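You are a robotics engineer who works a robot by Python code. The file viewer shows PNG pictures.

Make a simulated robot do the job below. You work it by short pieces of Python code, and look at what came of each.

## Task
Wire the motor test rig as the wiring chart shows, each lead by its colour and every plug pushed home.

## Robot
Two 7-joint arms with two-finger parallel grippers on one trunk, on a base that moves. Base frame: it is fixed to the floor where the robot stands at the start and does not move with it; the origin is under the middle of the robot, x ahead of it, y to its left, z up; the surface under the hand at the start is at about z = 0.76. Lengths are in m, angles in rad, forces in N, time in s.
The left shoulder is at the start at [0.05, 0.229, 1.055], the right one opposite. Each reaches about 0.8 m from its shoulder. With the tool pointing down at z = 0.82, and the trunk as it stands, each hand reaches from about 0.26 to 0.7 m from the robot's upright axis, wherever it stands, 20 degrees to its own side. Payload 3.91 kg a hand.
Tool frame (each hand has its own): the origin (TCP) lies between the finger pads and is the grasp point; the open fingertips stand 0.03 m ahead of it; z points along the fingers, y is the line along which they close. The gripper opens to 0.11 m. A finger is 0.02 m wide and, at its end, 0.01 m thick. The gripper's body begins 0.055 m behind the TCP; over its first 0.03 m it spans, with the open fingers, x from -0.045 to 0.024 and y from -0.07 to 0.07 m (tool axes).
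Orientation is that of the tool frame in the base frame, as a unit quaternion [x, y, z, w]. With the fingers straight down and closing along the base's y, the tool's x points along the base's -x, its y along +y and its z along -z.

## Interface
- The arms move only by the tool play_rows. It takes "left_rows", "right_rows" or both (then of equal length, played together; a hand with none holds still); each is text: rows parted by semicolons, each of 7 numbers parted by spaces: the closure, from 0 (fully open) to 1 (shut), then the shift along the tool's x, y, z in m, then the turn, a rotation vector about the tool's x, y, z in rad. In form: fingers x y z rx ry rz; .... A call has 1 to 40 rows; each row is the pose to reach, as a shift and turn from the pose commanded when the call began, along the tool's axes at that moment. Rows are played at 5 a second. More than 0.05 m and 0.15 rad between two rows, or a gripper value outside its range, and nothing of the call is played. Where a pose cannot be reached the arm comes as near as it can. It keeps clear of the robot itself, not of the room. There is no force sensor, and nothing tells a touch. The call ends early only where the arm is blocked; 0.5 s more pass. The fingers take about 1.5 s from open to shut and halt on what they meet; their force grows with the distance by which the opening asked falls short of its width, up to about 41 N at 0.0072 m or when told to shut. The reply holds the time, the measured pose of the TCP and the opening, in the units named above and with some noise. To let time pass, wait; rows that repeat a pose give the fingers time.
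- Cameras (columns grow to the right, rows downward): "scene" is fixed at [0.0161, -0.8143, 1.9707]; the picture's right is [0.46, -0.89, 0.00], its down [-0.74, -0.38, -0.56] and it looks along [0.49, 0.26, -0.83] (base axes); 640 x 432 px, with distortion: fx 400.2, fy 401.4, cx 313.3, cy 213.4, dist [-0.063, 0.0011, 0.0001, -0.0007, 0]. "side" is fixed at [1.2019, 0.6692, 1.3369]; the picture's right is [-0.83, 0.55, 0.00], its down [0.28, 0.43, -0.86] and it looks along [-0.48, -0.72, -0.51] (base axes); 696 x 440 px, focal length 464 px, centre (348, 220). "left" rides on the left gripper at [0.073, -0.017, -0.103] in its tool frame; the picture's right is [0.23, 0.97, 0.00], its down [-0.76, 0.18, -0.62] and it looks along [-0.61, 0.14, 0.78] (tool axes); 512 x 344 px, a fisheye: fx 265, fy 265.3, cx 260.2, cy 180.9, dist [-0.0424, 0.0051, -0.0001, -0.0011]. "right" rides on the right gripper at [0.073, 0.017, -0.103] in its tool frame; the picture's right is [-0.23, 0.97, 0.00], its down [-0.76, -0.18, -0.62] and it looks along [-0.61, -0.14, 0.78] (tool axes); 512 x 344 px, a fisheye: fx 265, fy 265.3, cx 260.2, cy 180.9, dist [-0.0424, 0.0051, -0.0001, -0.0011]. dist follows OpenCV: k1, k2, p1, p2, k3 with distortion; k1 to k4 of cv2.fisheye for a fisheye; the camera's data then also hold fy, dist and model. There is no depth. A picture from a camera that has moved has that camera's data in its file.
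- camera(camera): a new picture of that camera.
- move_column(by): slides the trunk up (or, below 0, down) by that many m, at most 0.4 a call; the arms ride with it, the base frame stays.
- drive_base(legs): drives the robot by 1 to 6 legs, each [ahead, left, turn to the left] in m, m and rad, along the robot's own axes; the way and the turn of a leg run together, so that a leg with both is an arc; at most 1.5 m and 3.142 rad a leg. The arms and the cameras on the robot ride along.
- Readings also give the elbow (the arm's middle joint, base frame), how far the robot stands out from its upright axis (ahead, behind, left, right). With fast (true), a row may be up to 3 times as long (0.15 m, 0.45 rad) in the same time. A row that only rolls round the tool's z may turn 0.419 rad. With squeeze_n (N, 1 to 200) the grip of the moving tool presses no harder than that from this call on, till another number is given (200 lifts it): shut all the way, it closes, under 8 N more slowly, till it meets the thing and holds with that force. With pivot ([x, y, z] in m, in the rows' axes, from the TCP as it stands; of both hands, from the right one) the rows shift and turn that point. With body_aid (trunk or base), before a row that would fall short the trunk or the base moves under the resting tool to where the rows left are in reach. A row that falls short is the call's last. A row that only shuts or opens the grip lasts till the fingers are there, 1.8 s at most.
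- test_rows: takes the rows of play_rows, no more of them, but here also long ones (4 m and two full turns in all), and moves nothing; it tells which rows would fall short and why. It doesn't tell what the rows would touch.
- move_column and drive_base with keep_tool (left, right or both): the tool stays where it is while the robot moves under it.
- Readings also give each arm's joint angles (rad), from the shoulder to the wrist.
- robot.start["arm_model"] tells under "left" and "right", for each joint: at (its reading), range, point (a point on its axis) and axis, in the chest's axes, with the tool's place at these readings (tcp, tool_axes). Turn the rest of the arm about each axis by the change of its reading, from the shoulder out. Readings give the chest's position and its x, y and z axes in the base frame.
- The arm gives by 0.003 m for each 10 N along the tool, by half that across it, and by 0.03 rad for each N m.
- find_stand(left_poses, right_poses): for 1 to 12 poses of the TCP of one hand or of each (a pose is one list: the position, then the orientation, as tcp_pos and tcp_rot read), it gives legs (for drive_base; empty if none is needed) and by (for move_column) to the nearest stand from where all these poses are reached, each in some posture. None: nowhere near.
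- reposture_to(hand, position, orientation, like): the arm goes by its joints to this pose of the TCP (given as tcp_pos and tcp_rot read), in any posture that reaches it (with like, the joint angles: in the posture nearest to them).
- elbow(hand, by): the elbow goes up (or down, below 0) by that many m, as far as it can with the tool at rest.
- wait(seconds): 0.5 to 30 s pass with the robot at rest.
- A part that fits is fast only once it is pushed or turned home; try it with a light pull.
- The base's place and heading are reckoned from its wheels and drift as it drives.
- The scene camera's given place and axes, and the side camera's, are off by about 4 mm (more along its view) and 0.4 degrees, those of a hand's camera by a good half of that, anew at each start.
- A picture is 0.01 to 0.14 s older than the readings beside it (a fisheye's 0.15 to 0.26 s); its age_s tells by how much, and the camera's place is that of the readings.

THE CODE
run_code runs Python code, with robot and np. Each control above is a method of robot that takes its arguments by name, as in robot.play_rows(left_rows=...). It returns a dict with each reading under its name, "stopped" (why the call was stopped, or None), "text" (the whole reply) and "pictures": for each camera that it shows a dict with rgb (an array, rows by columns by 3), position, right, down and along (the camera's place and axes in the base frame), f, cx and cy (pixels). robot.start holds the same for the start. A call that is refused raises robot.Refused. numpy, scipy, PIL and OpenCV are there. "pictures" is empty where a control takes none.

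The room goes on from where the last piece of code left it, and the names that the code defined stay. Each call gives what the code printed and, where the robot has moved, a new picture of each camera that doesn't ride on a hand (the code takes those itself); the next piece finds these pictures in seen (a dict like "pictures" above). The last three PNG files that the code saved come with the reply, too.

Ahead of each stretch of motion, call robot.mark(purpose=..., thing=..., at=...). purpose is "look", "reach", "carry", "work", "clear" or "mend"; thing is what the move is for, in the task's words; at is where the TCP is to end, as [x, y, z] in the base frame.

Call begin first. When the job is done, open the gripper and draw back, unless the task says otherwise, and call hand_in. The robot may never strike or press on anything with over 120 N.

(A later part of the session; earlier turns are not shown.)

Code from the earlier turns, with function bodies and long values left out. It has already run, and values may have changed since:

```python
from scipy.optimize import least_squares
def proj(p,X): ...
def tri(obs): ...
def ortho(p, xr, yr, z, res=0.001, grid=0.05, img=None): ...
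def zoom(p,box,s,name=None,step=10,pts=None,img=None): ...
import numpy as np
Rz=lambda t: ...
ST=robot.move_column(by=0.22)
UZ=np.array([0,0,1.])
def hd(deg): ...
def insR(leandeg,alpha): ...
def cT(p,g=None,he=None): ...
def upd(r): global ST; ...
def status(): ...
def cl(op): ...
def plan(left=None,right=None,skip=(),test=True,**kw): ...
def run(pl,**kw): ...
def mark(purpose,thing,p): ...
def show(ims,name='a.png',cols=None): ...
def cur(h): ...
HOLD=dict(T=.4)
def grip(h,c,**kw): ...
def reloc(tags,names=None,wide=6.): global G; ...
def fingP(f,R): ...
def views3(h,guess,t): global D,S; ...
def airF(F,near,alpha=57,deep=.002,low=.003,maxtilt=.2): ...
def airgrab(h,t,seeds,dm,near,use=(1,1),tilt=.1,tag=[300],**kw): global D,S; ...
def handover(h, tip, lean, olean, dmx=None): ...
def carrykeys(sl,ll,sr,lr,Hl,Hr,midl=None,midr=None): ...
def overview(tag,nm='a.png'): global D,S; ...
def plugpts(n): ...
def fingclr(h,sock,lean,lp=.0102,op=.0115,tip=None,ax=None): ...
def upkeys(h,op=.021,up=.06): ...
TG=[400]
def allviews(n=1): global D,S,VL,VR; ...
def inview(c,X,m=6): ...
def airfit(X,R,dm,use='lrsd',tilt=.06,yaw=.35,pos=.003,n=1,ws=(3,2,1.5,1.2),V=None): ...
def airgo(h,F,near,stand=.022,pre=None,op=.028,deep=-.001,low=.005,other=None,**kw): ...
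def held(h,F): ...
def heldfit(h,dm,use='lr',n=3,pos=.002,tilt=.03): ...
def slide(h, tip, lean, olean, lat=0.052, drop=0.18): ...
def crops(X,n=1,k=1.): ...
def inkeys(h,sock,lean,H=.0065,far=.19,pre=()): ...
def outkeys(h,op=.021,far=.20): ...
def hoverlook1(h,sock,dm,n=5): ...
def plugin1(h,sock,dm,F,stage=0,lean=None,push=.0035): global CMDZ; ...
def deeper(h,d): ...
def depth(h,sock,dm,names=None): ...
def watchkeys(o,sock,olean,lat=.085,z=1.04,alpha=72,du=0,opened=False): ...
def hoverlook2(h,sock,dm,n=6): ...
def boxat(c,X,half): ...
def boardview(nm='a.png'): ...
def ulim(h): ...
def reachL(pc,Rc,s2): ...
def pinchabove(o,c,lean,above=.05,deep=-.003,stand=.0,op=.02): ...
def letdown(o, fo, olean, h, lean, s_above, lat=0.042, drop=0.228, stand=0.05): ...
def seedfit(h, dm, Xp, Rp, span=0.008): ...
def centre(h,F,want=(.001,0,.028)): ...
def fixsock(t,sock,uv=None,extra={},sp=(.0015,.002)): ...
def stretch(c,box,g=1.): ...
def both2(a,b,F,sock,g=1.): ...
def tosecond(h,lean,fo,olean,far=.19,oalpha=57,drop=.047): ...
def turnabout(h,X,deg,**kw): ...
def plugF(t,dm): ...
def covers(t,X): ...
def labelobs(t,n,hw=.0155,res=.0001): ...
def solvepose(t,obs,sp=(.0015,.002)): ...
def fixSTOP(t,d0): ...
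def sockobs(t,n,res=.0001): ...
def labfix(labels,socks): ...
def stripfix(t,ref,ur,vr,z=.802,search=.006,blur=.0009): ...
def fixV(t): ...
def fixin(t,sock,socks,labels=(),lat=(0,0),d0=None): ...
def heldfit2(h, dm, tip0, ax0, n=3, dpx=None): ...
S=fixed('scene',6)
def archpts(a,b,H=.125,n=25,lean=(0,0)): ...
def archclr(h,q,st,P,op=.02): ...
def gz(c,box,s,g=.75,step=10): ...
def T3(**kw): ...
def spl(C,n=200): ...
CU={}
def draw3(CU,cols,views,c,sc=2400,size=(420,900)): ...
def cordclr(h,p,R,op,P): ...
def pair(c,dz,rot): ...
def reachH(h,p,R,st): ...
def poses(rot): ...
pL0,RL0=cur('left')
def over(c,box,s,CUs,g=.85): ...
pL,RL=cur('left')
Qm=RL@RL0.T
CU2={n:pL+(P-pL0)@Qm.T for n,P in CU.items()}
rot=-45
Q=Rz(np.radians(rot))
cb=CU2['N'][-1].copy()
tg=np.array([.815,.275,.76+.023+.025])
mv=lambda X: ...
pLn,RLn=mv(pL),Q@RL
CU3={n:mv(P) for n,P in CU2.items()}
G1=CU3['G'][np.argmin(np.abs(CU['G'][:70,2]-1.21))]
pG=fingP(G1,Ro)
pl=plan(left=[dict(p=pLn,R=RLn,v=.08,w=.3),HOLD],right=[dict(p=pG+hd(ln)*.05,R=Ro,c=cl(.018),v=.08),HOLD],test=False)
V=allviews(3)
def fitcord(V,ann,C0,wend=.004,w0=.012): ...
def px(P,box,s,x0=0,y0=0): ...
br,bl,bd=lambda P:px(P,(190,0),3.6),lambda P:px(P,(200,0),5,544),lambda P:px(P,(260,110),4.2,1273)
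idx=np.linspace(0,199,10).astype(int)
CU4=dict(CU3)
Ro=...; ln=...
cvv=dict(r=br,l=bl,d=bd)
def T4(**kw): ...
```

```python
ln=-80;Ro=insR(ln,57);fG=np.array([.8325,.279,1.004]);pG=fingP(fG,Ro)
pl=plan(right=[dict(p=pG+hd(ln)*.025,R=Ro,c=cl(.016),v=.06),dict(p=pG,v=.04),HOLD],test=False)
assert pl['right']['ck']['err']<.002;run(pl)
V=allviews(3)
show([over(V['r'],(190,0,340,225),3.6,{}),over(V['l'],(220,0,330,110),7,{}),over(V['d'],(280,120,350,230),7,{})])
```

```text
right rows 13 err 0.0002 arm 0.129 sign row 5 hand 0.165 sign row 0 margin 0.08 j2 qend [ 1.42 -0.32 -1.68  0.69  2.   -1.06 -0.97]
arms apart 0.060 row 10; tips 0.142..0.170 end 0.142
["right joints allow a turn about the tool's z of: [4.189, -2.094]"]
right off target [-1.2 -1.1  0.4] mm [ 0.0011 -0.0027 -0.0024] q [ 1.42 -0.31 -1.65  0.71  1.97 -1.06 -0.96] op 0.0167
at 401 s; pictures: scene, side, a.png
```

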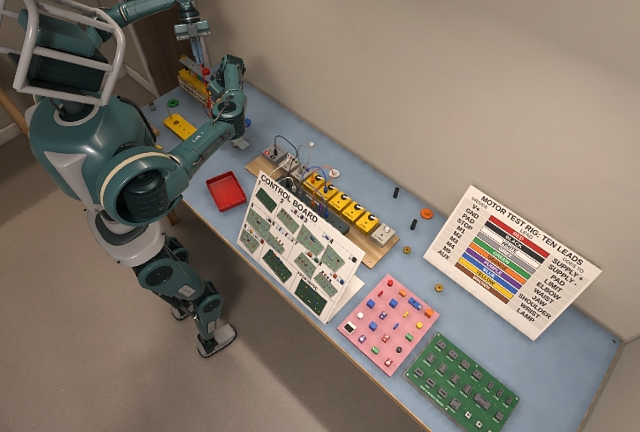

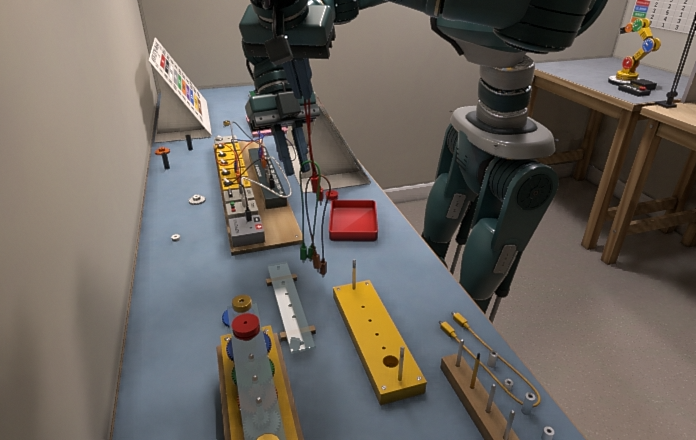

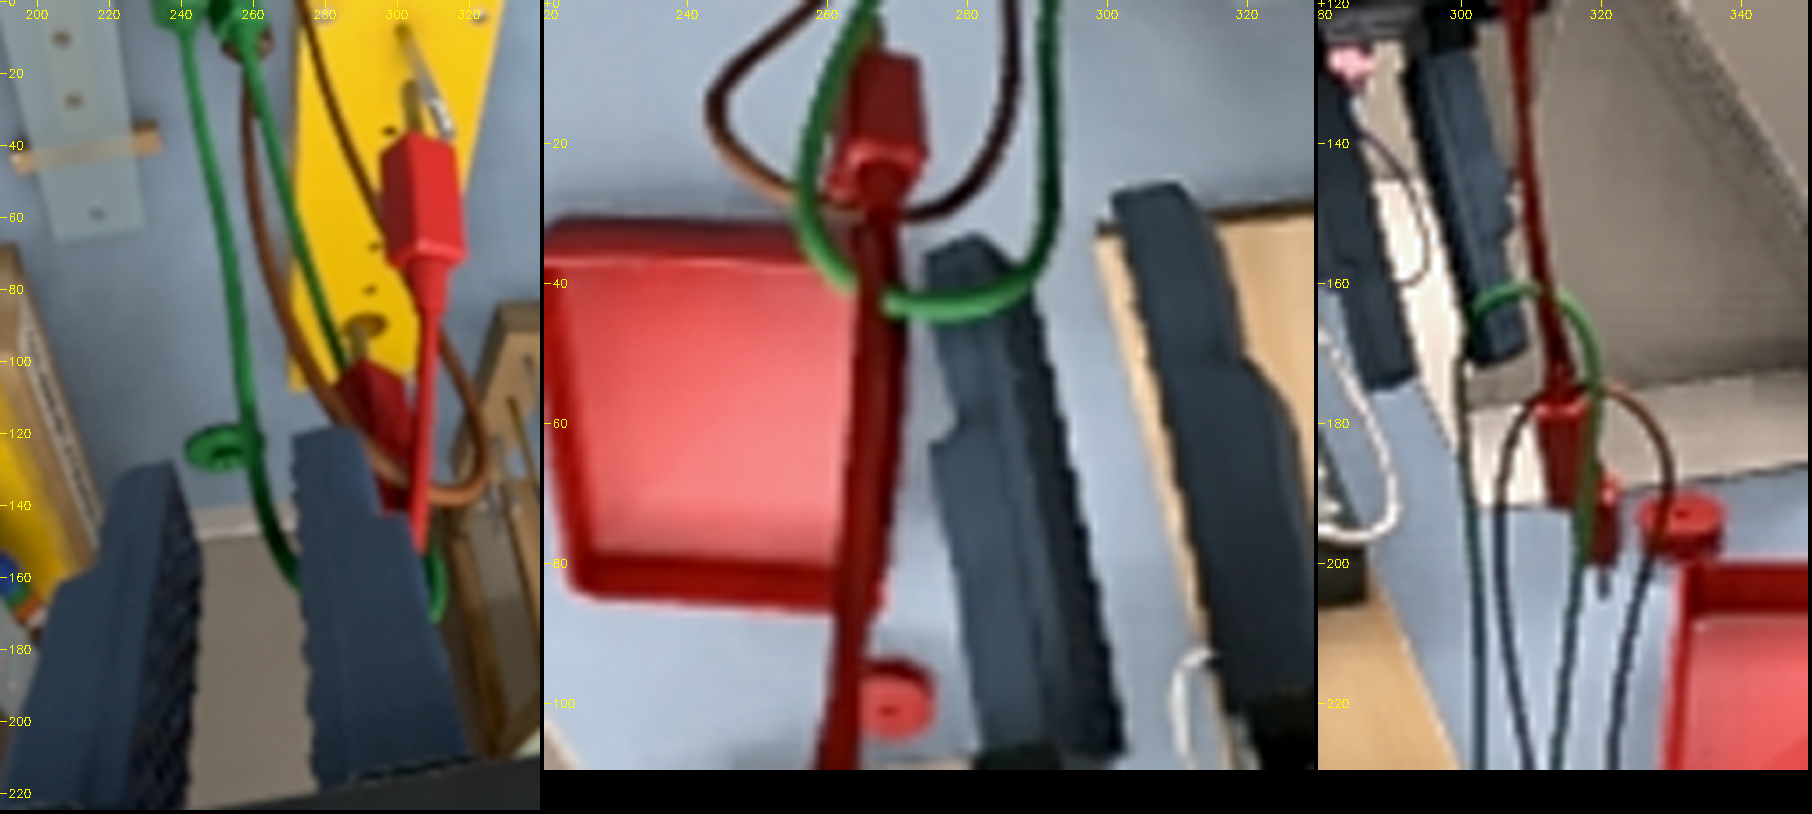

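```python
tprev='R%d'%(TG[0]-1);V2=dict(V);V2['q']=cT(tprev)
bl2=lambda P:px(P,(220,0),7,544)
Gc=fitcord(V2,dict(q=br([(198,175),(205,215),(225,330),(245,460),(255,560),(265,660),(285,715),(320,738)]),r=br([(186,40),(200,130),(225,250),(240,370),(250,450),(262,515),(290,578)]),l=bl2([(1048,10),(1050,120),(1047,220),(1025,272),(985,300),(930,308),(885,300)])),CU4['G'][np.linspace(0,100,7).astype(int)]+[.002,.006,0],.02,.02)
p_,R_=cur('right');print(Gc[::14].round(4).tolist());print(((Gc[130:200:6]-p_)@R_*1e3).round(1).tolist())
```

```text
cost 4.0
[[0.8274, 0.2685, 0.8384], [0.8294, 0.274, 0.8569], [0.8307, 0.2785, 0.8756], [0.8308, 0.2811, 0.8948], [0.83, 0.2816, 0.9145], [0.8292, 0.2806, 0.9342], [0.8289, 0.2787, 0.9537], [0.8292, 0.2771, 0.9725], [0.8298, 0.2767, 0.9899], [0.8297, 0.2773, 1.0047], [0.8278, 0.2784, 1.0156], [0.8242, 0.2797, 1.0224], [0.82, 0.2812, 1.0261], [0.816, 0.283, 1.0277], [0.8122, 0.2849, 1.0281]]
[[-2.1, 2.0, 26.8], [-5.1, 2.7, 23.2], [-7.8, 3.8, 20.4], [-10.2, 5.1, 18.2], [-12.3, 6.7, 16.5], [-14.1, 8.4, 15.5], [-15.7, 10.0, 14.8], [-17.1, 11.6, 14.5], [-18.3, 13.2, 14.5], [-19.4, 14.7, 14.8], [-20.4, 16.2, 15.2], [-21.4, 17.6, 15.7]]
at 401 s; pictures: none, as the robot has not moved
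```

```python
grip('right',1.0)
pL,RL=cur('left');pR,RR=cur('right');c0=np.array([.815,.285,0])
def pair(d,rot):
    Q=Rz(np.radians(rot));c=c0+d;return dict(p=c+Q@(pL-c0),R=Q@RL),dict(p=c+Q@(pR-c0),R=Q@RR)
W_=[pair([-.008,-.02,-.02],-4),pair([-.02,-.025,-.06],-10),pair([-.07,-.025,-.09],-16),pair([-.15,-.025,-.14],-22)];Ts=(.8,.8,1.,1.4)
pl=plan(left=[dict(**w[0],T=T) for w,T in zip(W_,Ts)]+[HOLD],right=[dict(**w[1],T=T) for w,T in zip(W_,Ts)]+[HOLD])
assert max(pl[x]['ck']['err'] for x in pl)<.002 and ST['right_opening']>.0004
mark('mend','green and brown leads, laid down on the table',W_[-1][1]['p']);run(pl)
V=allviews(3)
show([over(V['r'],(130,0,390,225),3,{}),over(V['l'],(190,0,370,150),4.5,{}),over(V['d'],(290,150,420,320),4,{})])
```

```text
right opening 0.0025 t 401.4
left rows 25 err 0.0001 arm 0.234 wall row 0 hand 0.184 post1 row 22 margin 0.29 j6 qend [ 1.3   1.16 -1.52  2.    1.88 -1.44 -1.6 ]
right rows 25 err 0.0001 arm 0.087 sign row 22 hand 0.096 tray row 22 margin 0.10 j2 qend [ 1.33 -0.11 -2.1   1.55  0.96 -0.56  0.59]
arms apart 0.060 row 17; tips 0.142..0.142 end 0.142
test: every row is in reach
["left joints allow a turn about the tool's z of: [1.396, -4.538]", "right joints allow a turn about the tool's z of: [3.316, -4.538]"]
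left off target [-1.1  0.2 -0.2] mm [-0.0002 -0.003  -0.0006] q [ 1.3   1.16 -1.51  2.01  1.88 -1.45 -1.6 ] op 0.002
right off target [ 0.5 -1.   1.1] mm [-0.0011 -0.0002  0.0038] q [ 1.36 -0.11 -2.1   1.56  0.98 -0.55  0.58] op 0.0025
at 408 s; pictures: scene, side
```

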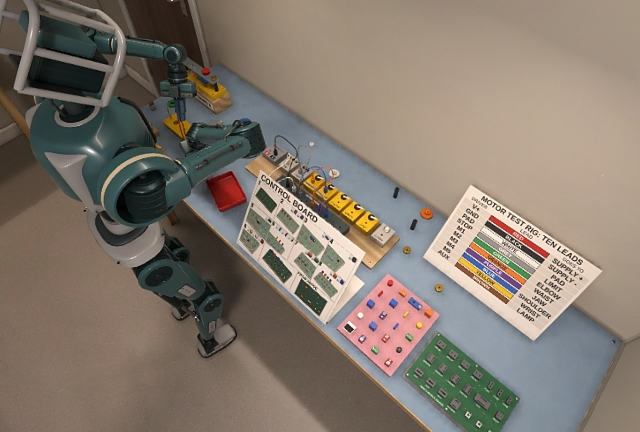

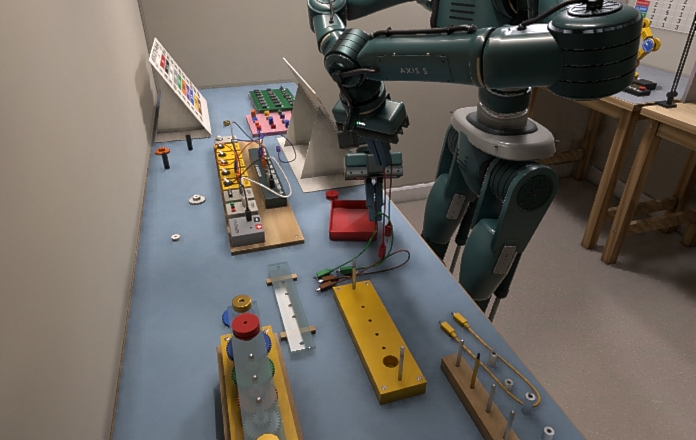

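```python
V=allviews(3)
show([over(V['r'],(130,0,390,225),3,{}),over(V['l'],(190,0,370,150),4.5,{})],'b.png')
show([over(V['d'],(300,170,420,310),6.5,{}),ortho(V['d'],(.55,.87),(.15,.36),.764,.0004)],'c.png')
```

```text
at 408 s; pictures: b.png, c.png
```

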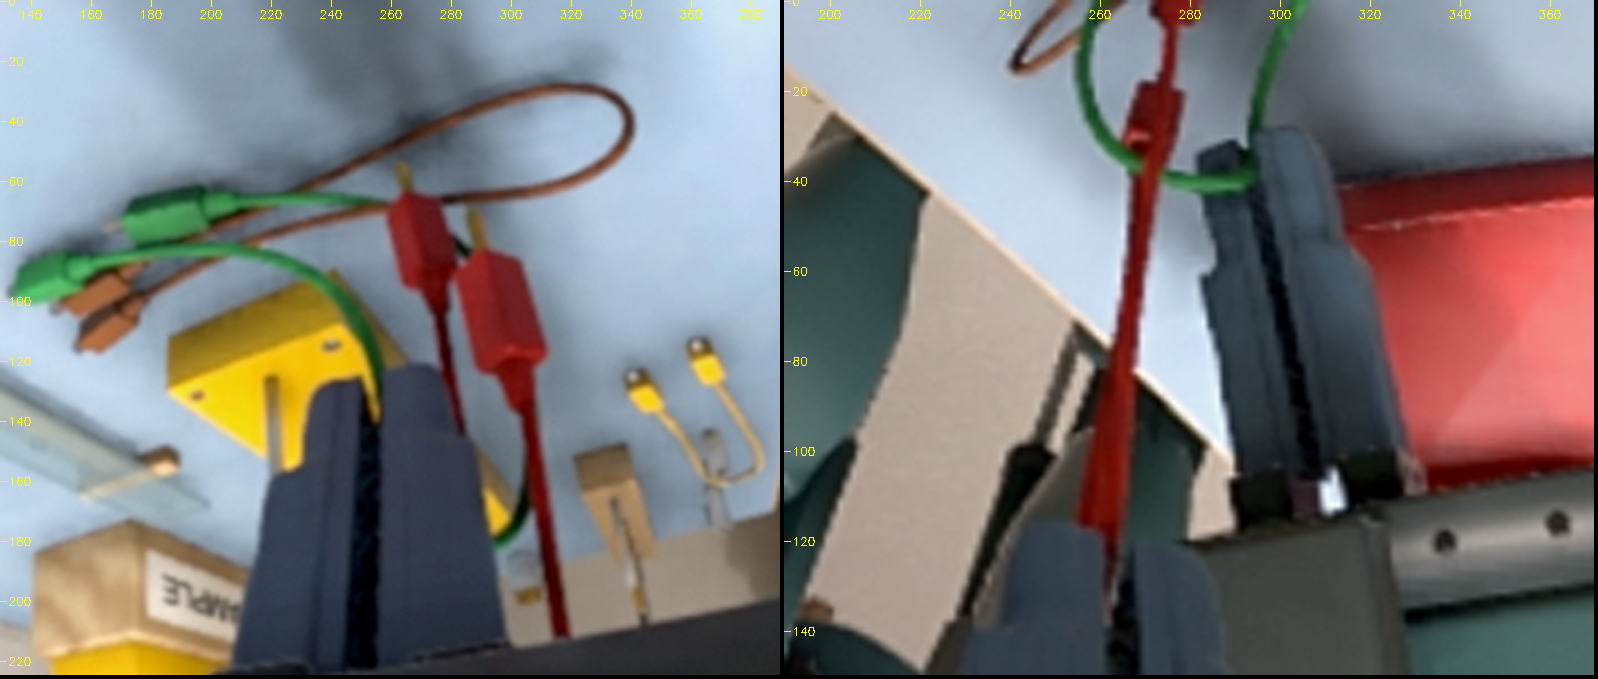

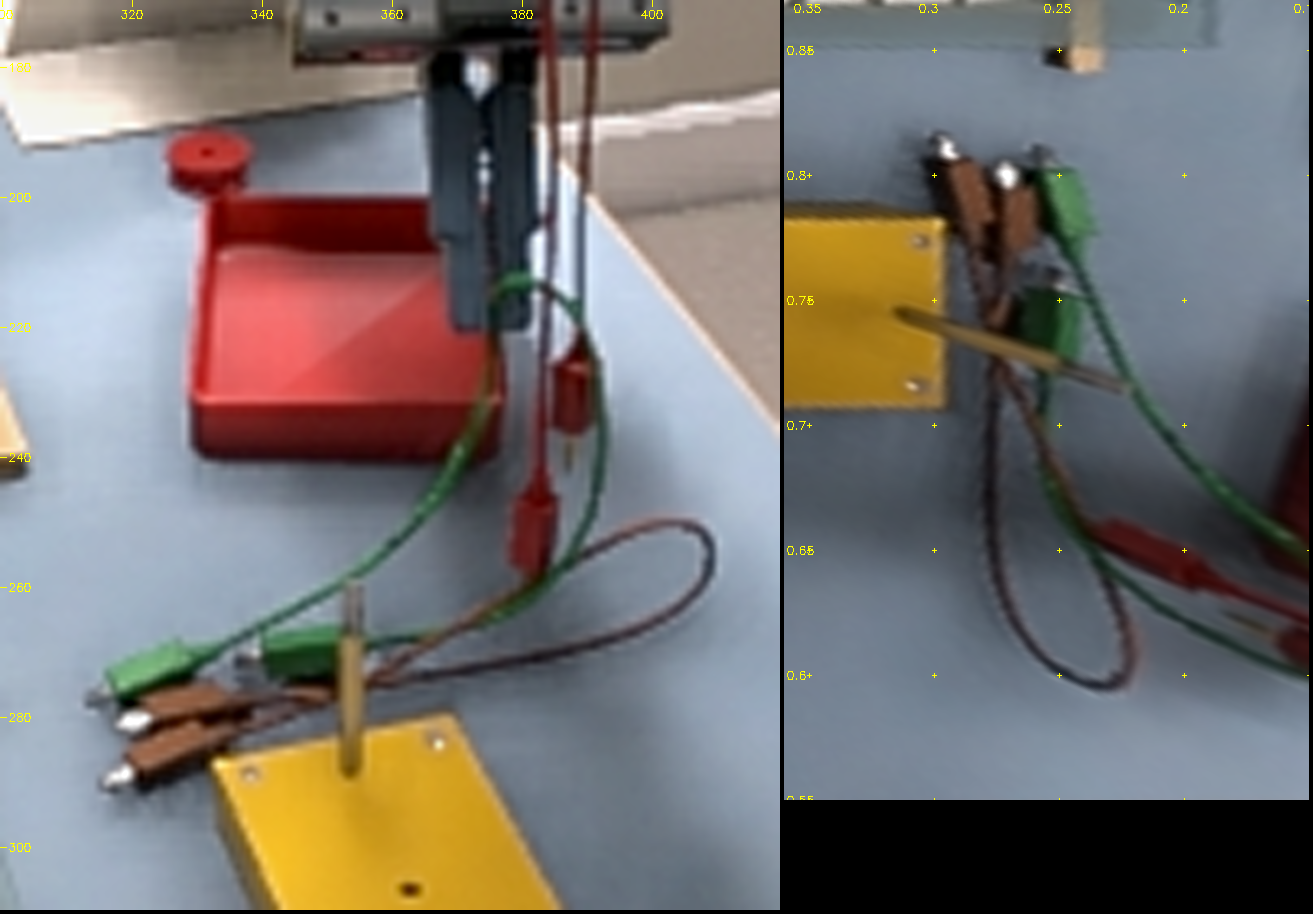

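```python
pL,RL=cur('left');pR,RR=cur('right')
Rp=insR(85,62);fP=np.array([.74,.28,1.31])
kl=[dict(p=pL+[0,0,.06],v=.06),dict(p=pL+[0,0,.14],v=.09),dict(p=fingP(fP,Rp),R=Rp,v=.13),HOLD]
for le in(-140,-155):
    Rm=insR(le+15,57);Re=insR(le,57)
    kr=[dict(T=2.6),dict(p=fingP((.76,.225,.955),insR(-112,57)),R=insR(-112,57),v=.1),dict(p=fingP((.815,.2,.985),Rm),R=Rm,v=.08),dict(T=.4),dict(p=fingP((.81,.198,.955),Rm),v=.06),dict(p=fingP((.75,.198,.91),Re),R=Re,v=.08),dict(p=fingP((.68,.198,.85),Re),v=.08),dict(p=fingP((.645,.198,.785),Re),v=.07),HOLD]
    pl=plan(left=kl,right=kr)
```

```text
left rows 49 err 0.0001 arm 0.295 post1 row 0 hand 0.184 post1 row 0 margin 0.22 j6 qend [ 1.91  1.11 -1.23  1.76  2.24 -1.79 -0.65]
right rows 49 err 0.0002 arm 0.033 sign row 45 hand 0.004 tray row 46 margin 0.29 j2 qend [ 1.07 -0.11 -2.2   1.61  0.32 -1.    1.58]
arms apart 0.061 row 0; tips 0.142..0.541 end 0.541
left rows 49 err 0.0001 arm 0.295 post1 row 0 hand 0.184 post1 row 0 margin 0.22 j6 qend [ 1.91  1.11 -1.23  1.76  2.24 -1.79 -0.65]
right rows 49 err 0.0002 arm 0.040 sign row 45 hand 0.005 tray row 46 margin 0.18 j2 qend [ 1.08 -0.22 -2.25  1.56  0.39 -1.16  1.86]
arms apart 0.061 row 0; tips 0.142..0.541 end 0.541
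at 408 s; pictures: none, as the robot has not moved
```

```python
Rm=insR(-140,57)
kr=[dict(T=2.4),dict(p=fingP((.76,.228,.955),insR(-112,57)),R=insR(-112,57),v=.1),dict(p=fingP((.812,.2,.985),Rm),R=Rm,v=.07,w=.4),HOLD]
pl=plan(left=kl,right=kr,test=False);assert max(pl[x]['ck']['err'] for x in pl)<.002
mark('mend','red lead, lifted free of the green; green lead, off the brown',fingP((.812,.2,.985),Rm));run(pl)
V=allviews(2)
show([over(V['r'],(130,0,390,225),3,{}),over(V['d'],(270,0,430,310),3,{})],'b.png')
```

```text
left rows 30 err 0.0001 arm 0.295 post1 row 0 hand 0.184 post1 row 0 margin 0.22 j6 qend [ 1.91  1.11 -1.23  1.76  2.24 -1.79 -0.65]
right rows 30 err 0.0002 arm 0.088 sign row 0 hand 0.097 tray row 0 margin 0.30 j2 qend [ 1.6  -0.03 -1.93  1.56  1.07 -0.85  1.07]
arms apart 0.061 row 0; tips 0.142..0.379 end 0.343
["left joints allow a turn about the tool's z of: [2.443, -3.84]", "right joints allow a turn about the tool's z of: [2.793, -3.142]"]
left off target [ 1.5 -0.6 -0.1] mm [ 0.0021  0.0031 -0.0041] q [ 1.9   1.1  -1.22  1.75  2.23 -1.8  -0.65] op 0.002
right off target [ 1.8 -0.4 -1.3] mm [-0.0012  0.0052 -0.0023] q [ 1.6  -0.03 -1.94  1.55  1.08 -0.85  1.06] op 0.0025
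at 415 s; pictures: scene, side, b.png
```

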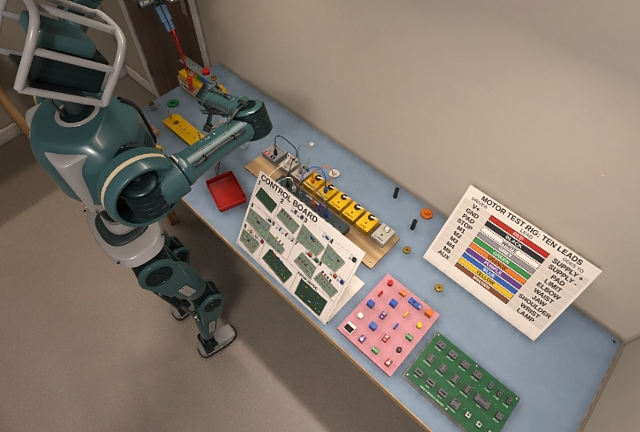

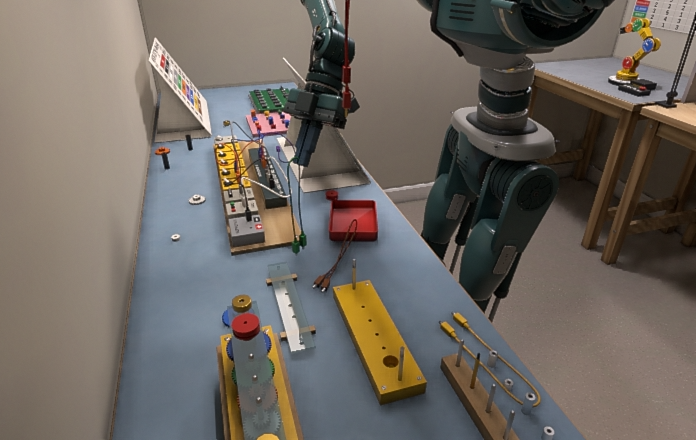

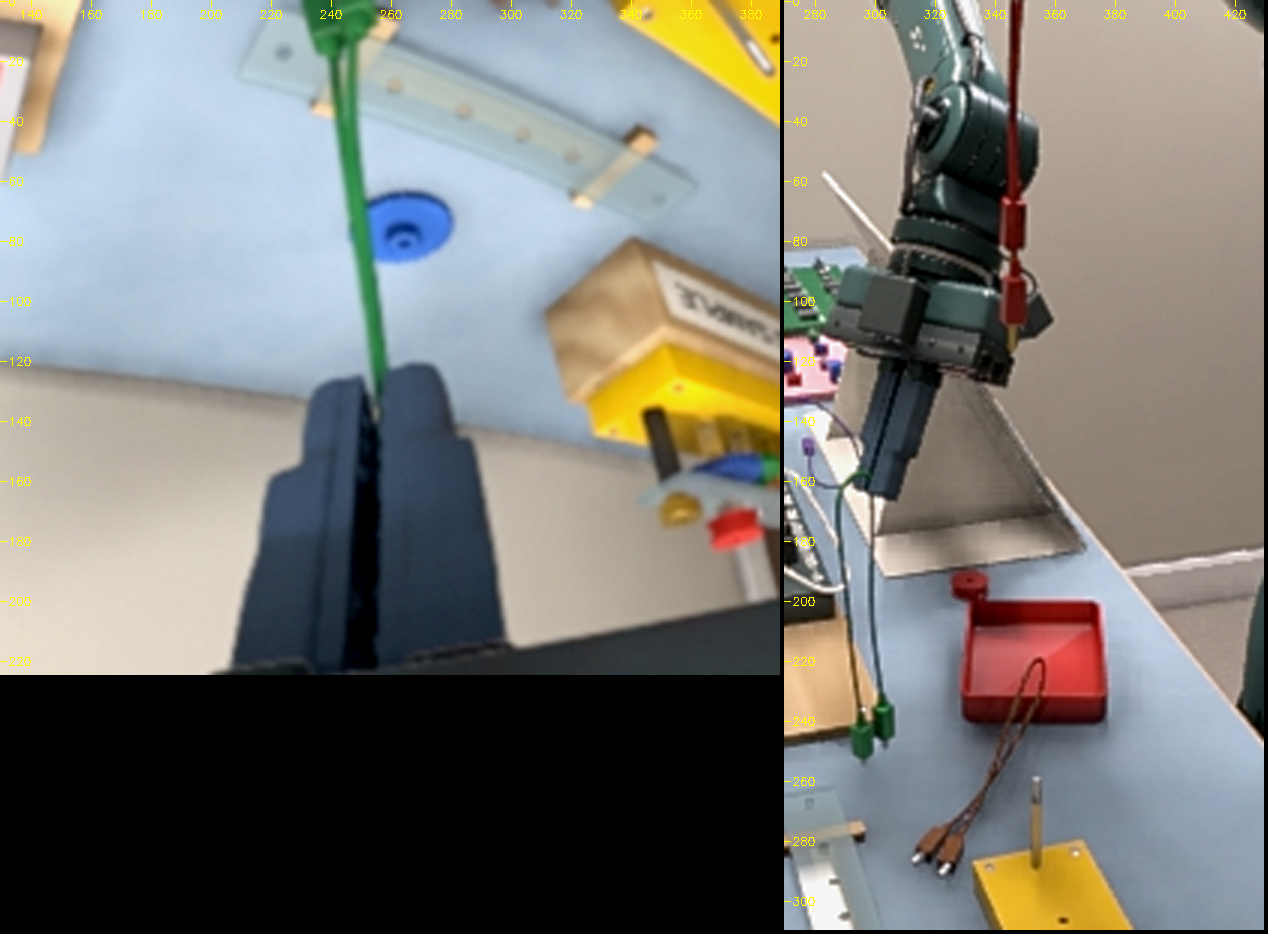

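```python
Re=insR(-165,57)
kr=[dict(p=fingP((.785,.228,.98),insR(-152,57)),R=insR(-152,57),v=.06),dict(p=fingP((.778,.225,.95),Re),R=Re,v=.06),dict(p=fingP((.772,.17,.91),Re),v=.08),dict(p=fingP((.768,.10,.85),Re),v=.08),dict(p=fingP((.766,.06,.79),Re),v=.07),dict(T=.2),dict(c=cl(.018),T=.5),dict(T=.3),
    dict(p=fingP((.755,.04,.88),Re),v=.1)]
Rr=insR(-95,57)
Rp=insR(90,62);fP=np.array([.79,.13,1.34])
kr+=[dict(p=fingP((.77,.01,1.06),insR(-120,57)),R=insR(-120,57),v=.14),dict(p=fingP((.785,.02,1.215),Rr),R=Rr,c=cl(.03),v=.14),HOLD]
kl=[dict(T=6.),dict(p=fingP(fP,Rp),R=Rp,v=.06)]
pl=plan(left=kl,right=kr);assert max(pl[x]['ck']['err'] for x in pl)<.002
print(pl['right']['ck']['hand'],pl['right']['ck']['arm'])
```

```text
left rows 49 err 0.0002 arm 0.319 wall row 45 hand 0.302 wall row 46 margin 0.21 j6 qend [ 1.97  0.66 -1.29  1.53  2.12 -1.65 -0.4 ]
right rows 49 err 0.0002 arm 0.026 sign row 23 hand 0.007 tray row 25 margin 0.08 j3 qend [ 2.12  0.59 -1.9   1.71  2.36 -1.03 -0.65]
arms apart 0.134 row 46; tips 0.170..0.566 end 0.170
0.007206692095686602 0.02590441353678021
at 415 s; pictures: none, as the robot has not moved
```

```python
for le in(-140,-150):
  Re=insR(le,57)
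  kr=[dict(p=fingP((.785,.235,.98),Re),R=Re,v=.06),dict(p=fingP((.778,.235,.95),Re),R=Re,v=.06),dict(p=fingP((.772,.18,.91),Re),v=.08),dict(p=fingP((.77,.11,.85),Re),v=.08),dict(p=fingP((.769,.072,.795),Re),v=.07),dict(T=.2),dict(c=cl(.018),T=.5),dict(T=.3),
    dict(p=fingP((.757,.055,.88),Re),v=.1),dict(p=fingP((.77,.02,1.06),insR(-115,57)),R=insR(-115,57),v=.14),dict(p=fingP((.785,.02,1.215),Rr),R=Rr,c=cl(.03),v=.14),HOLD]
  pl=plan(left=kl,right=kr)
```

```text
left rows 48 err 0.0002 arm 0.319 wall row 45 hand 0.302 wall row 46 margin 0.21 j6 qend [ 1.97  0.66 -1.29  1.53  2.12 -1.65 -0.4 ]
right rows 48 err 0.0001 arm 0.003 sign row 23 hand 0.012 tray row 25 margin 0.11 j3 qend [ 2.12  0.59 -1.9   1.71  2.35 -1.03 -0.65]
arms apart 0.134 row 46; tips 0.170..0.557 end 0.170
left rows 49 err 0.0002 arm 0.319 wall row 45 hand 0.302 wall row 46 margin 0.21 j6 qend [ 1.97  0.66 -1.29  1.53  2.12 -1.65 -0.4 ]
right rows 49 err 0.0002 arm 0.016 sign row 23 hand 0.012 tray row 25 margin 0.05 j3 qend [ 2.12  0.59 -1.9   1.71  2.35 -1.03 -0.65]
arms apart 0.134 row 46; tips 0.170..0.557 end 0.170
at 415 s; pictures: none, as the robot has not moved
```

```python
for le,al in((-180,57),(-195,57),(-180,50)):
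  Re=insR(le,al)
  kr=[dict(p=fingP((.78,.235,.98),insR(-165,57)),R=insR(-165,57),v=.06),dict(p=fingP((.773,.235,.95),Re),R=Re,v=.06),dict(p=fingP((.77,.18,.91),Re),v=.08),dict(p=fingP((.769,.11,.85),Re),v=.08),dict(p=fingP((.769,.072,.797),Re),v=.07),dict(T=.2),dict(c=cl(.018),T=.5),dict(T=.3),
    dict(p=fingP((.75,.07,.88),Re),v=.1),dict(p=fingP((.77,.04,1.06),insR(-130,57)),R=insR(-130,57),v=.14),dict(p=fingP((.785,.02,1.215),Rr),R=Rr,c=cl(.03),v=.14),HOLD]
  pl=plan(left=kl,right=kr)
```

```text
left rows 49 err 0.0002 arm 0.319 wall row 45 hand 0.302 wall row 46 margin 0.21 j6 qend [ 1.97  0.66 -1.29  1.53  2.12 -1.65 -0.4 ]
right rows 49 err 0.0001 arm 0.043 sign row 24 hand 0.015 tray row 24 margin 0.04 j2 qend [ 2.08  0.6  -1.84  1.71  2.31 -1.06 -0.62]
arms apart 0.134 row 46; tips 0.170..0.555 end 0.170
left rows 53 err 0.0002 arm 0.319 wall row 45 hand 0.302 wall row 46 margin 0.21 j6 qend [ 1.97  0.66 -1.29  1.53  2.12 -1.65 -0.4 ]
right rows 53 err 0.0073 arm 0.028 sign row 19 hand 0.015 tray row 27 margin 0.03 j2 qend [ 1.67  0.6  -1.3   1.71  1.94 -1.36 -0.42]
arms apart 0.134 row 50; tips 0.170..0.555 end 0.170
left rows 50 err 0.0002 arm 0.319 wall row 45 hand 0.302 wall row 46 margin 0.21 j6 qend [ 1.97  0.66 -1.29  1.53  2.12 -1.65 -0.4 ]
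right rows 50 err 0.0002 arm 0.040 sign row 24 hand 0.012 tray row 25 margin 0.04 j2 qend [ 2.09  0.6  -1.86  1.71  2.32 -1.05 -0.63]
arms apart 0.134 row 47; tips 0.170..0.555 end 0.170
at 415 s; pictures: none, as the robot has not moved
```

```python
Re=insR(-170,57)
kr=[dict(p=fingP((.78,.24,.98),insR(-160,57)),R=insR(-160,57),v=.06),dict(p=fingP((.774,.24,.95),Re),R=Re,v=.06),dict(p=fingP((.772,.185,.91),Re),v=.08),dict(p=fingP((.771,.12,.855),Re),v=.08),dict(p=fingP((.771,.085,.805),Re),v=.07),dict(T=.2),dict(c=cl(.018),T=.5),dict(T=.3),
    dict(p=fingP((.752,.08,.88),Re),v=.1),HOLD]
pl=plan(right=kr)
assert pl['right']['ck']['err']<.002 and pl['right']['ck']['arm']>.035
mark('mend','green lead, laid down apart from the brown',fingP((.771,.085,.805),Re));run(pl)
V=allviews(2)
show([over(V['r'],(130,0,390,225),3,{}),over(V['d'],(260,150,400,310),5,{})],'b.png')
```

```text
right rows 36 err 0.0001 arm 0.043 sign row 23 hand 0.023 tray row 25 margin 0.08 j2 qend [ 1.46  0.08 -2.18  1.84  0.61 -1.14  1.93]
arms apart 0.146 row 5; tips 0.336..0.543 end 0.475
test: every row is in reach
["right joints allow a turn about the tool's z of: [2.269, -5.411]"]
right off target [-0.3 -0.  -1.8] mm [-0.0006 -0.0012  0.0026] q [ 1.4   0.12 -2.13  1.84  0.59 -1.18  1.87] op 0.017
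at 423 s; pictures: scene, side, b.png
```

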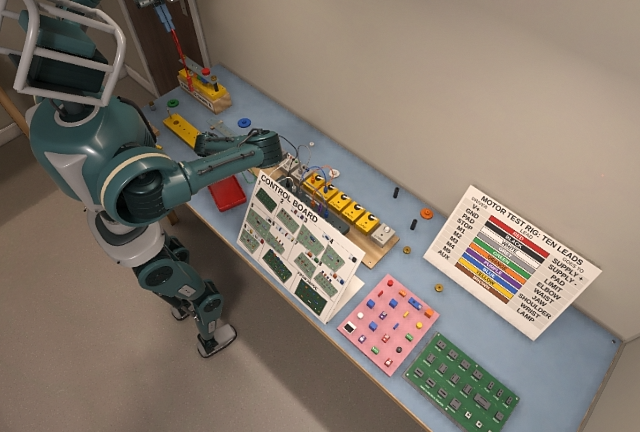

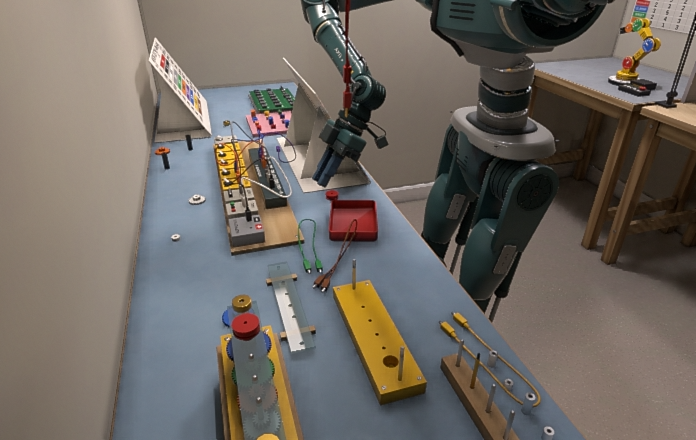

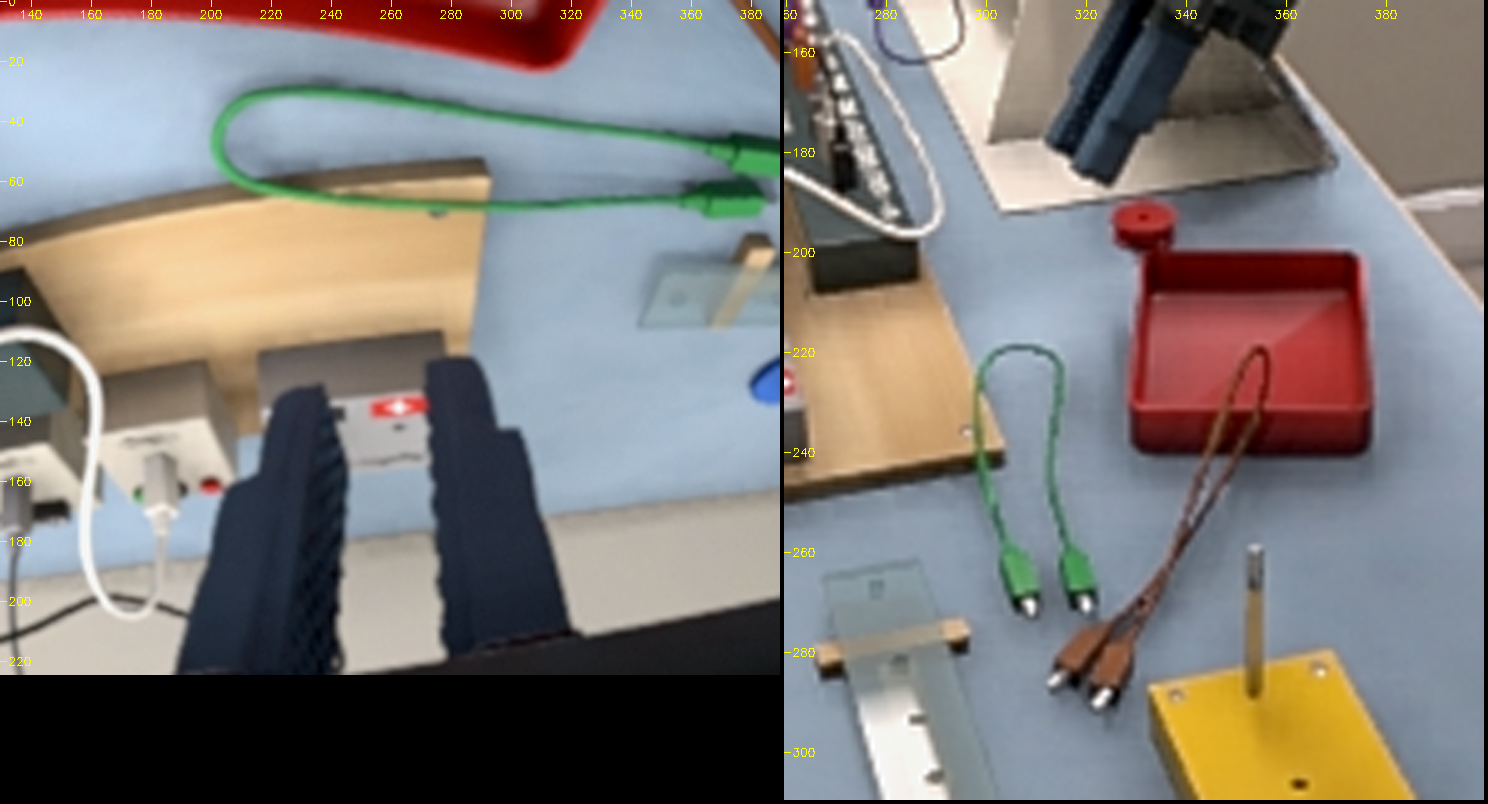

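```python
Rr=insR(-95,57);Rp=insR(90,62);fP=np.array([.80,.13,1.34])
kr=[dict(p=fingP((.77,.04,1.06),insR(-130,57)),R=insR(-130,57),v=.14),dict(p=fingP((.795,.03,1.21),Rr),R=Rr,c=cl(.028),v=.14),HOLD]
kl=[dict(T=.6),dict(p=fingP(fP,Rp),R=Rp,v=.07)]
pl=plan(left=kl,right=kr,test=False);assert max(pl[x]['ck']['err'] for x in pl)<.002
mark('reach','red lead, cord above the second plug',fingP((.80,.10,1.22),Rr));run(pl)
r=upd(robot.wait(seconds=1.))
V=crops(fP-UZ*.16+[0,-.02,0],k=1.6)
```

```text
left rows 18 err 0.0003 arm 0.309 wall row 16 hand 0.292 wall row 17 margin 0.22 j6 qend [ 1.98  0.65 -1.32  1.49  2.13 -1.64 -0.44]
right rows 18 err 0.0001 arm 0.082 sign row 0 hand 0.074 sign row 4 margin 0.38 j3 qend [ 2.01  0.56 -1.78  1.66  2.25 -1.08 -0.59]
arms apart 0.126 row 17; tips 0.167..0.476 end 0.167
["left joints allow a turn about the tool's z of: [2.618, -3.84]", "right joints allow a turn about the tool's z of: [4.014, -2.618]"]
left off target [ 0.8  2.6 -0.3] mm [-0.0044 -0.0051 -0.0013] q [ 1.97  0.65 -1.3   1.5   2.12 -1.64 -0.44] op 0.0022
right off target [-0.8 -2.2  2.6] mm [ 0.0047  0.0019 -0.0016] q [ 2.01  0.57 -1.77  1.66  2.25 -1.09 -0.59] op 0.0273
at 429 s; pictures: scene, side, a.png
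```

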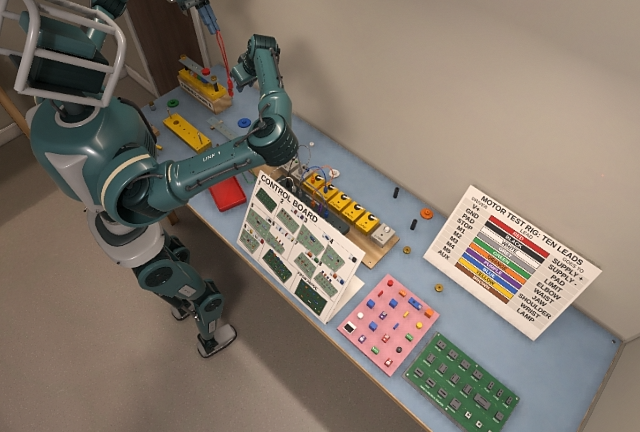

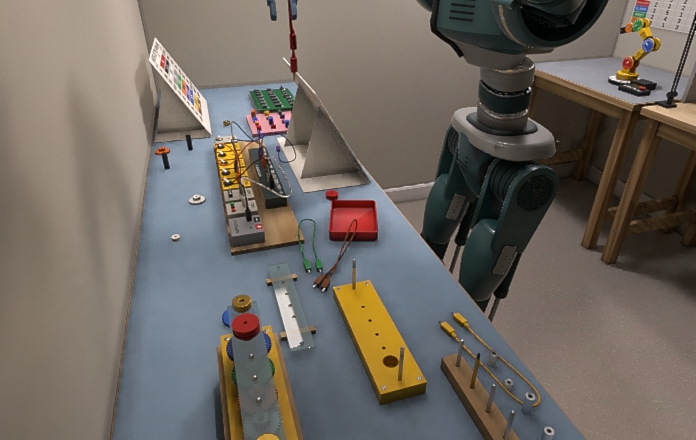

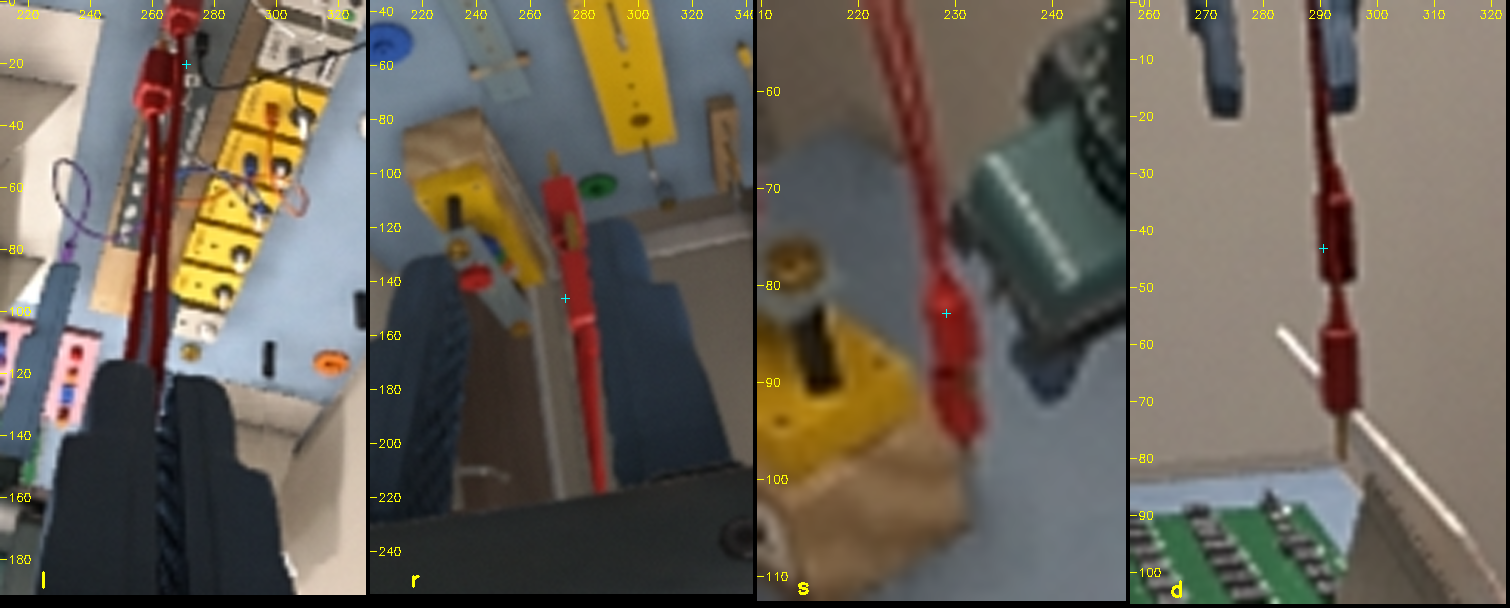

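```python
def T5(**kw):
    X,e=tri([(V[k],np.array(v,float)) for k,v in kw.items()]);print(X.round(4),np.round(e,1).tolist());return X
XB=T5(l=(261.5,24),r=(278,142),s=(229.8,84.5),d=(293,41.5));XA=T5(l=(270,0),r=(272,112),s=(230.3,92),d=(293.3,64.5))
T5(l=(261.5,24),r=(278,142));T5(l=(270,0),r=(272,112))
show([over(V['l'],(240,0,290,125),7,{}),over(V['s'],(210,25,245,105),11,{})])
```

```text
[0.7938 0.1019 1.1807] [[1.4, 1.3], [-0.3, -0.4], [-0.7, 0.2], [-0.0, 0.1]]
[0.7971 0.114  1.1423] [[1.3, 1.8], [-1.1, 1.1], [-0.8, 0.4], [0.5, 0.6]]
[0.7929 0.1029 1.1806] [[0.8, 0.3], [0.9, -0.3]]
[0.7956 0.1151 1.1406] [[0.3, 0.1], [0.4, -0.1]]
at 429 s; pictures: a.png
```

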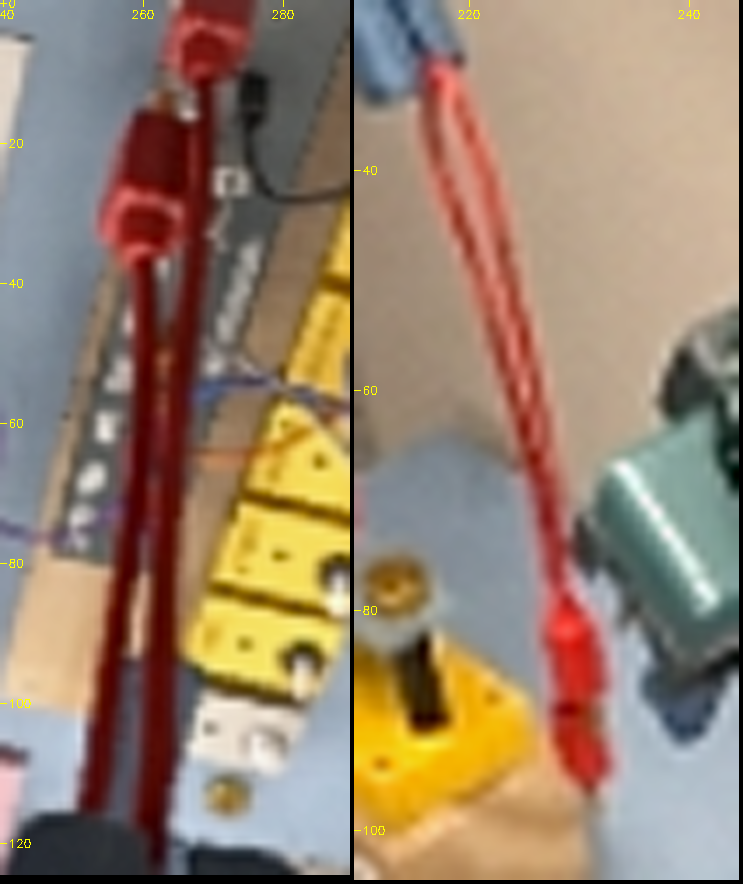

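```python
XB=np.array([.7932,.1027,1.1806])
pinchabove('right',XB,-92,above=.05,deep=.001,op=.018)
V=allviews(2)
show([over(V['l'],(235,0,300,125),6,{}),over(V['r'],(200,0,330,225),3.3,{}),over(V['d'],(270,0,310,90),8,{})])
```

```text
right rows 11 err 0.0002 arm 0.291 sign row 0 hand 0.231 sign row 0 margin 0.58 j5 qend [ 2.02  0.36 -1.73  1.53  2.28 -1.09 -0.55]
arms apart 0.056 row 9; tips 0.115..0.168 end 0.115
["right joints allow a turn about the tool's z of: [3.84, -2.618]"]
right off target [ 1.3  1.4 -0.1] mm [-0.0058 -0.002  -0.0036] q [ 2.02  0.35 -1.73  1.53  2.27 -1.09 -0.54] op 0.019
right opening 0.0023 t 432.3
at 433 s; pictures: scene, side, a.png
```

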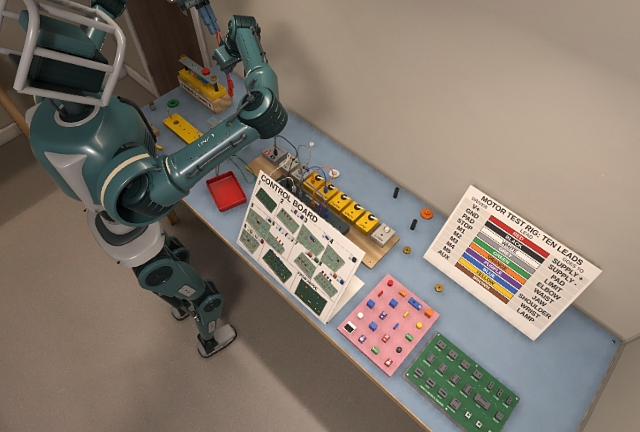

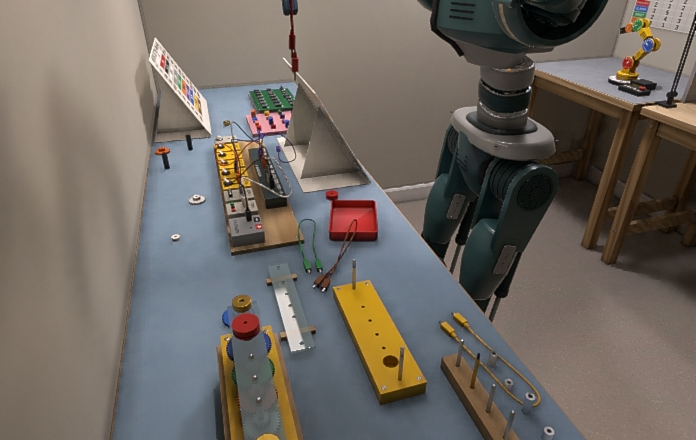

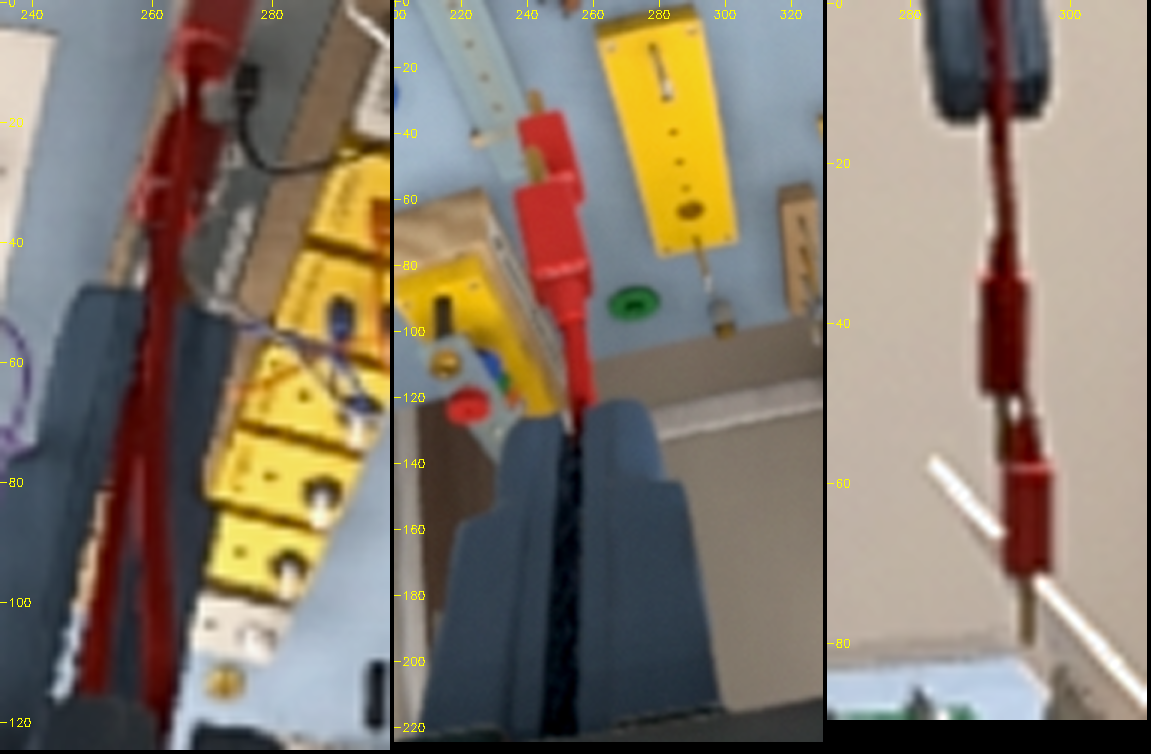

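```python
fo=np.array([.795,.06,1.33])
ex=letdown('right',fo,-88,'left',95,.2,drop=.235)
r=upd(robot.wait(seconds=1.));status()
V=crops(ex,k=1.3)
```

```text
left rows 23 err 0.0003 arm 0.310 wall row 0 hand 0.279 sign row 20 margin 0.37 j6 qend [ 1.51  0.96 -1.5   1.96  1.79 -1.08 -0.45]
right rows 23 err 0.0001 arm 0.300 sign row 0 hand 0.259 sign row 0 margin 0.46 j5 qend [ 2.11  0.38 -1.62  1.32  2.4  -1.39 -0.69]
arms apart 0.035 row 5; tips 0.032..0.256 end 0.256
["left joints allow a turn about the tool's z of: [2.618, -3.491]", "right joints allow a turn about the tool's z of: [3.84, -2.443]"]
left off target [-0.7 -2.1 -0.5] mm [0.0052 0.0033 0.0009] q [ 1.53  0.96 -1.52  1.97  1.79 -1.08 -0.43] op 0.0339
right off target [-0.5 -1.   0.3] mm [ 0.0002 -0.0022 -0.0026] q [ 2.12  0.39 -1.62  1.33  2.4  -1.39 -0.68] op 0.0026
t 438.2 stance [ 0.3368  0.0787 -0.0922  1.274 ]
left p [0.7851 0.1647 1.1179] z [ 0.047 -0.538 -0.842] x [-0.075  0.838 -0.54 ] op 0.0339 q [ 1.54  0.96 -1.52  1.97  1.79 -1.08 -0.43] armclr 0.333 wall
right p [0.7951 0.0427 1.3556] z [-0.015  0.545 -0.838] x [ 0.028 -0.838 -0.545] op 0.0026 q [ 2.12  0.39 -1.62  1.33  2.4  -1.39 -0.68] armclr 0.310 wall
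at 438 s; pictures: scene, side, a.png
```

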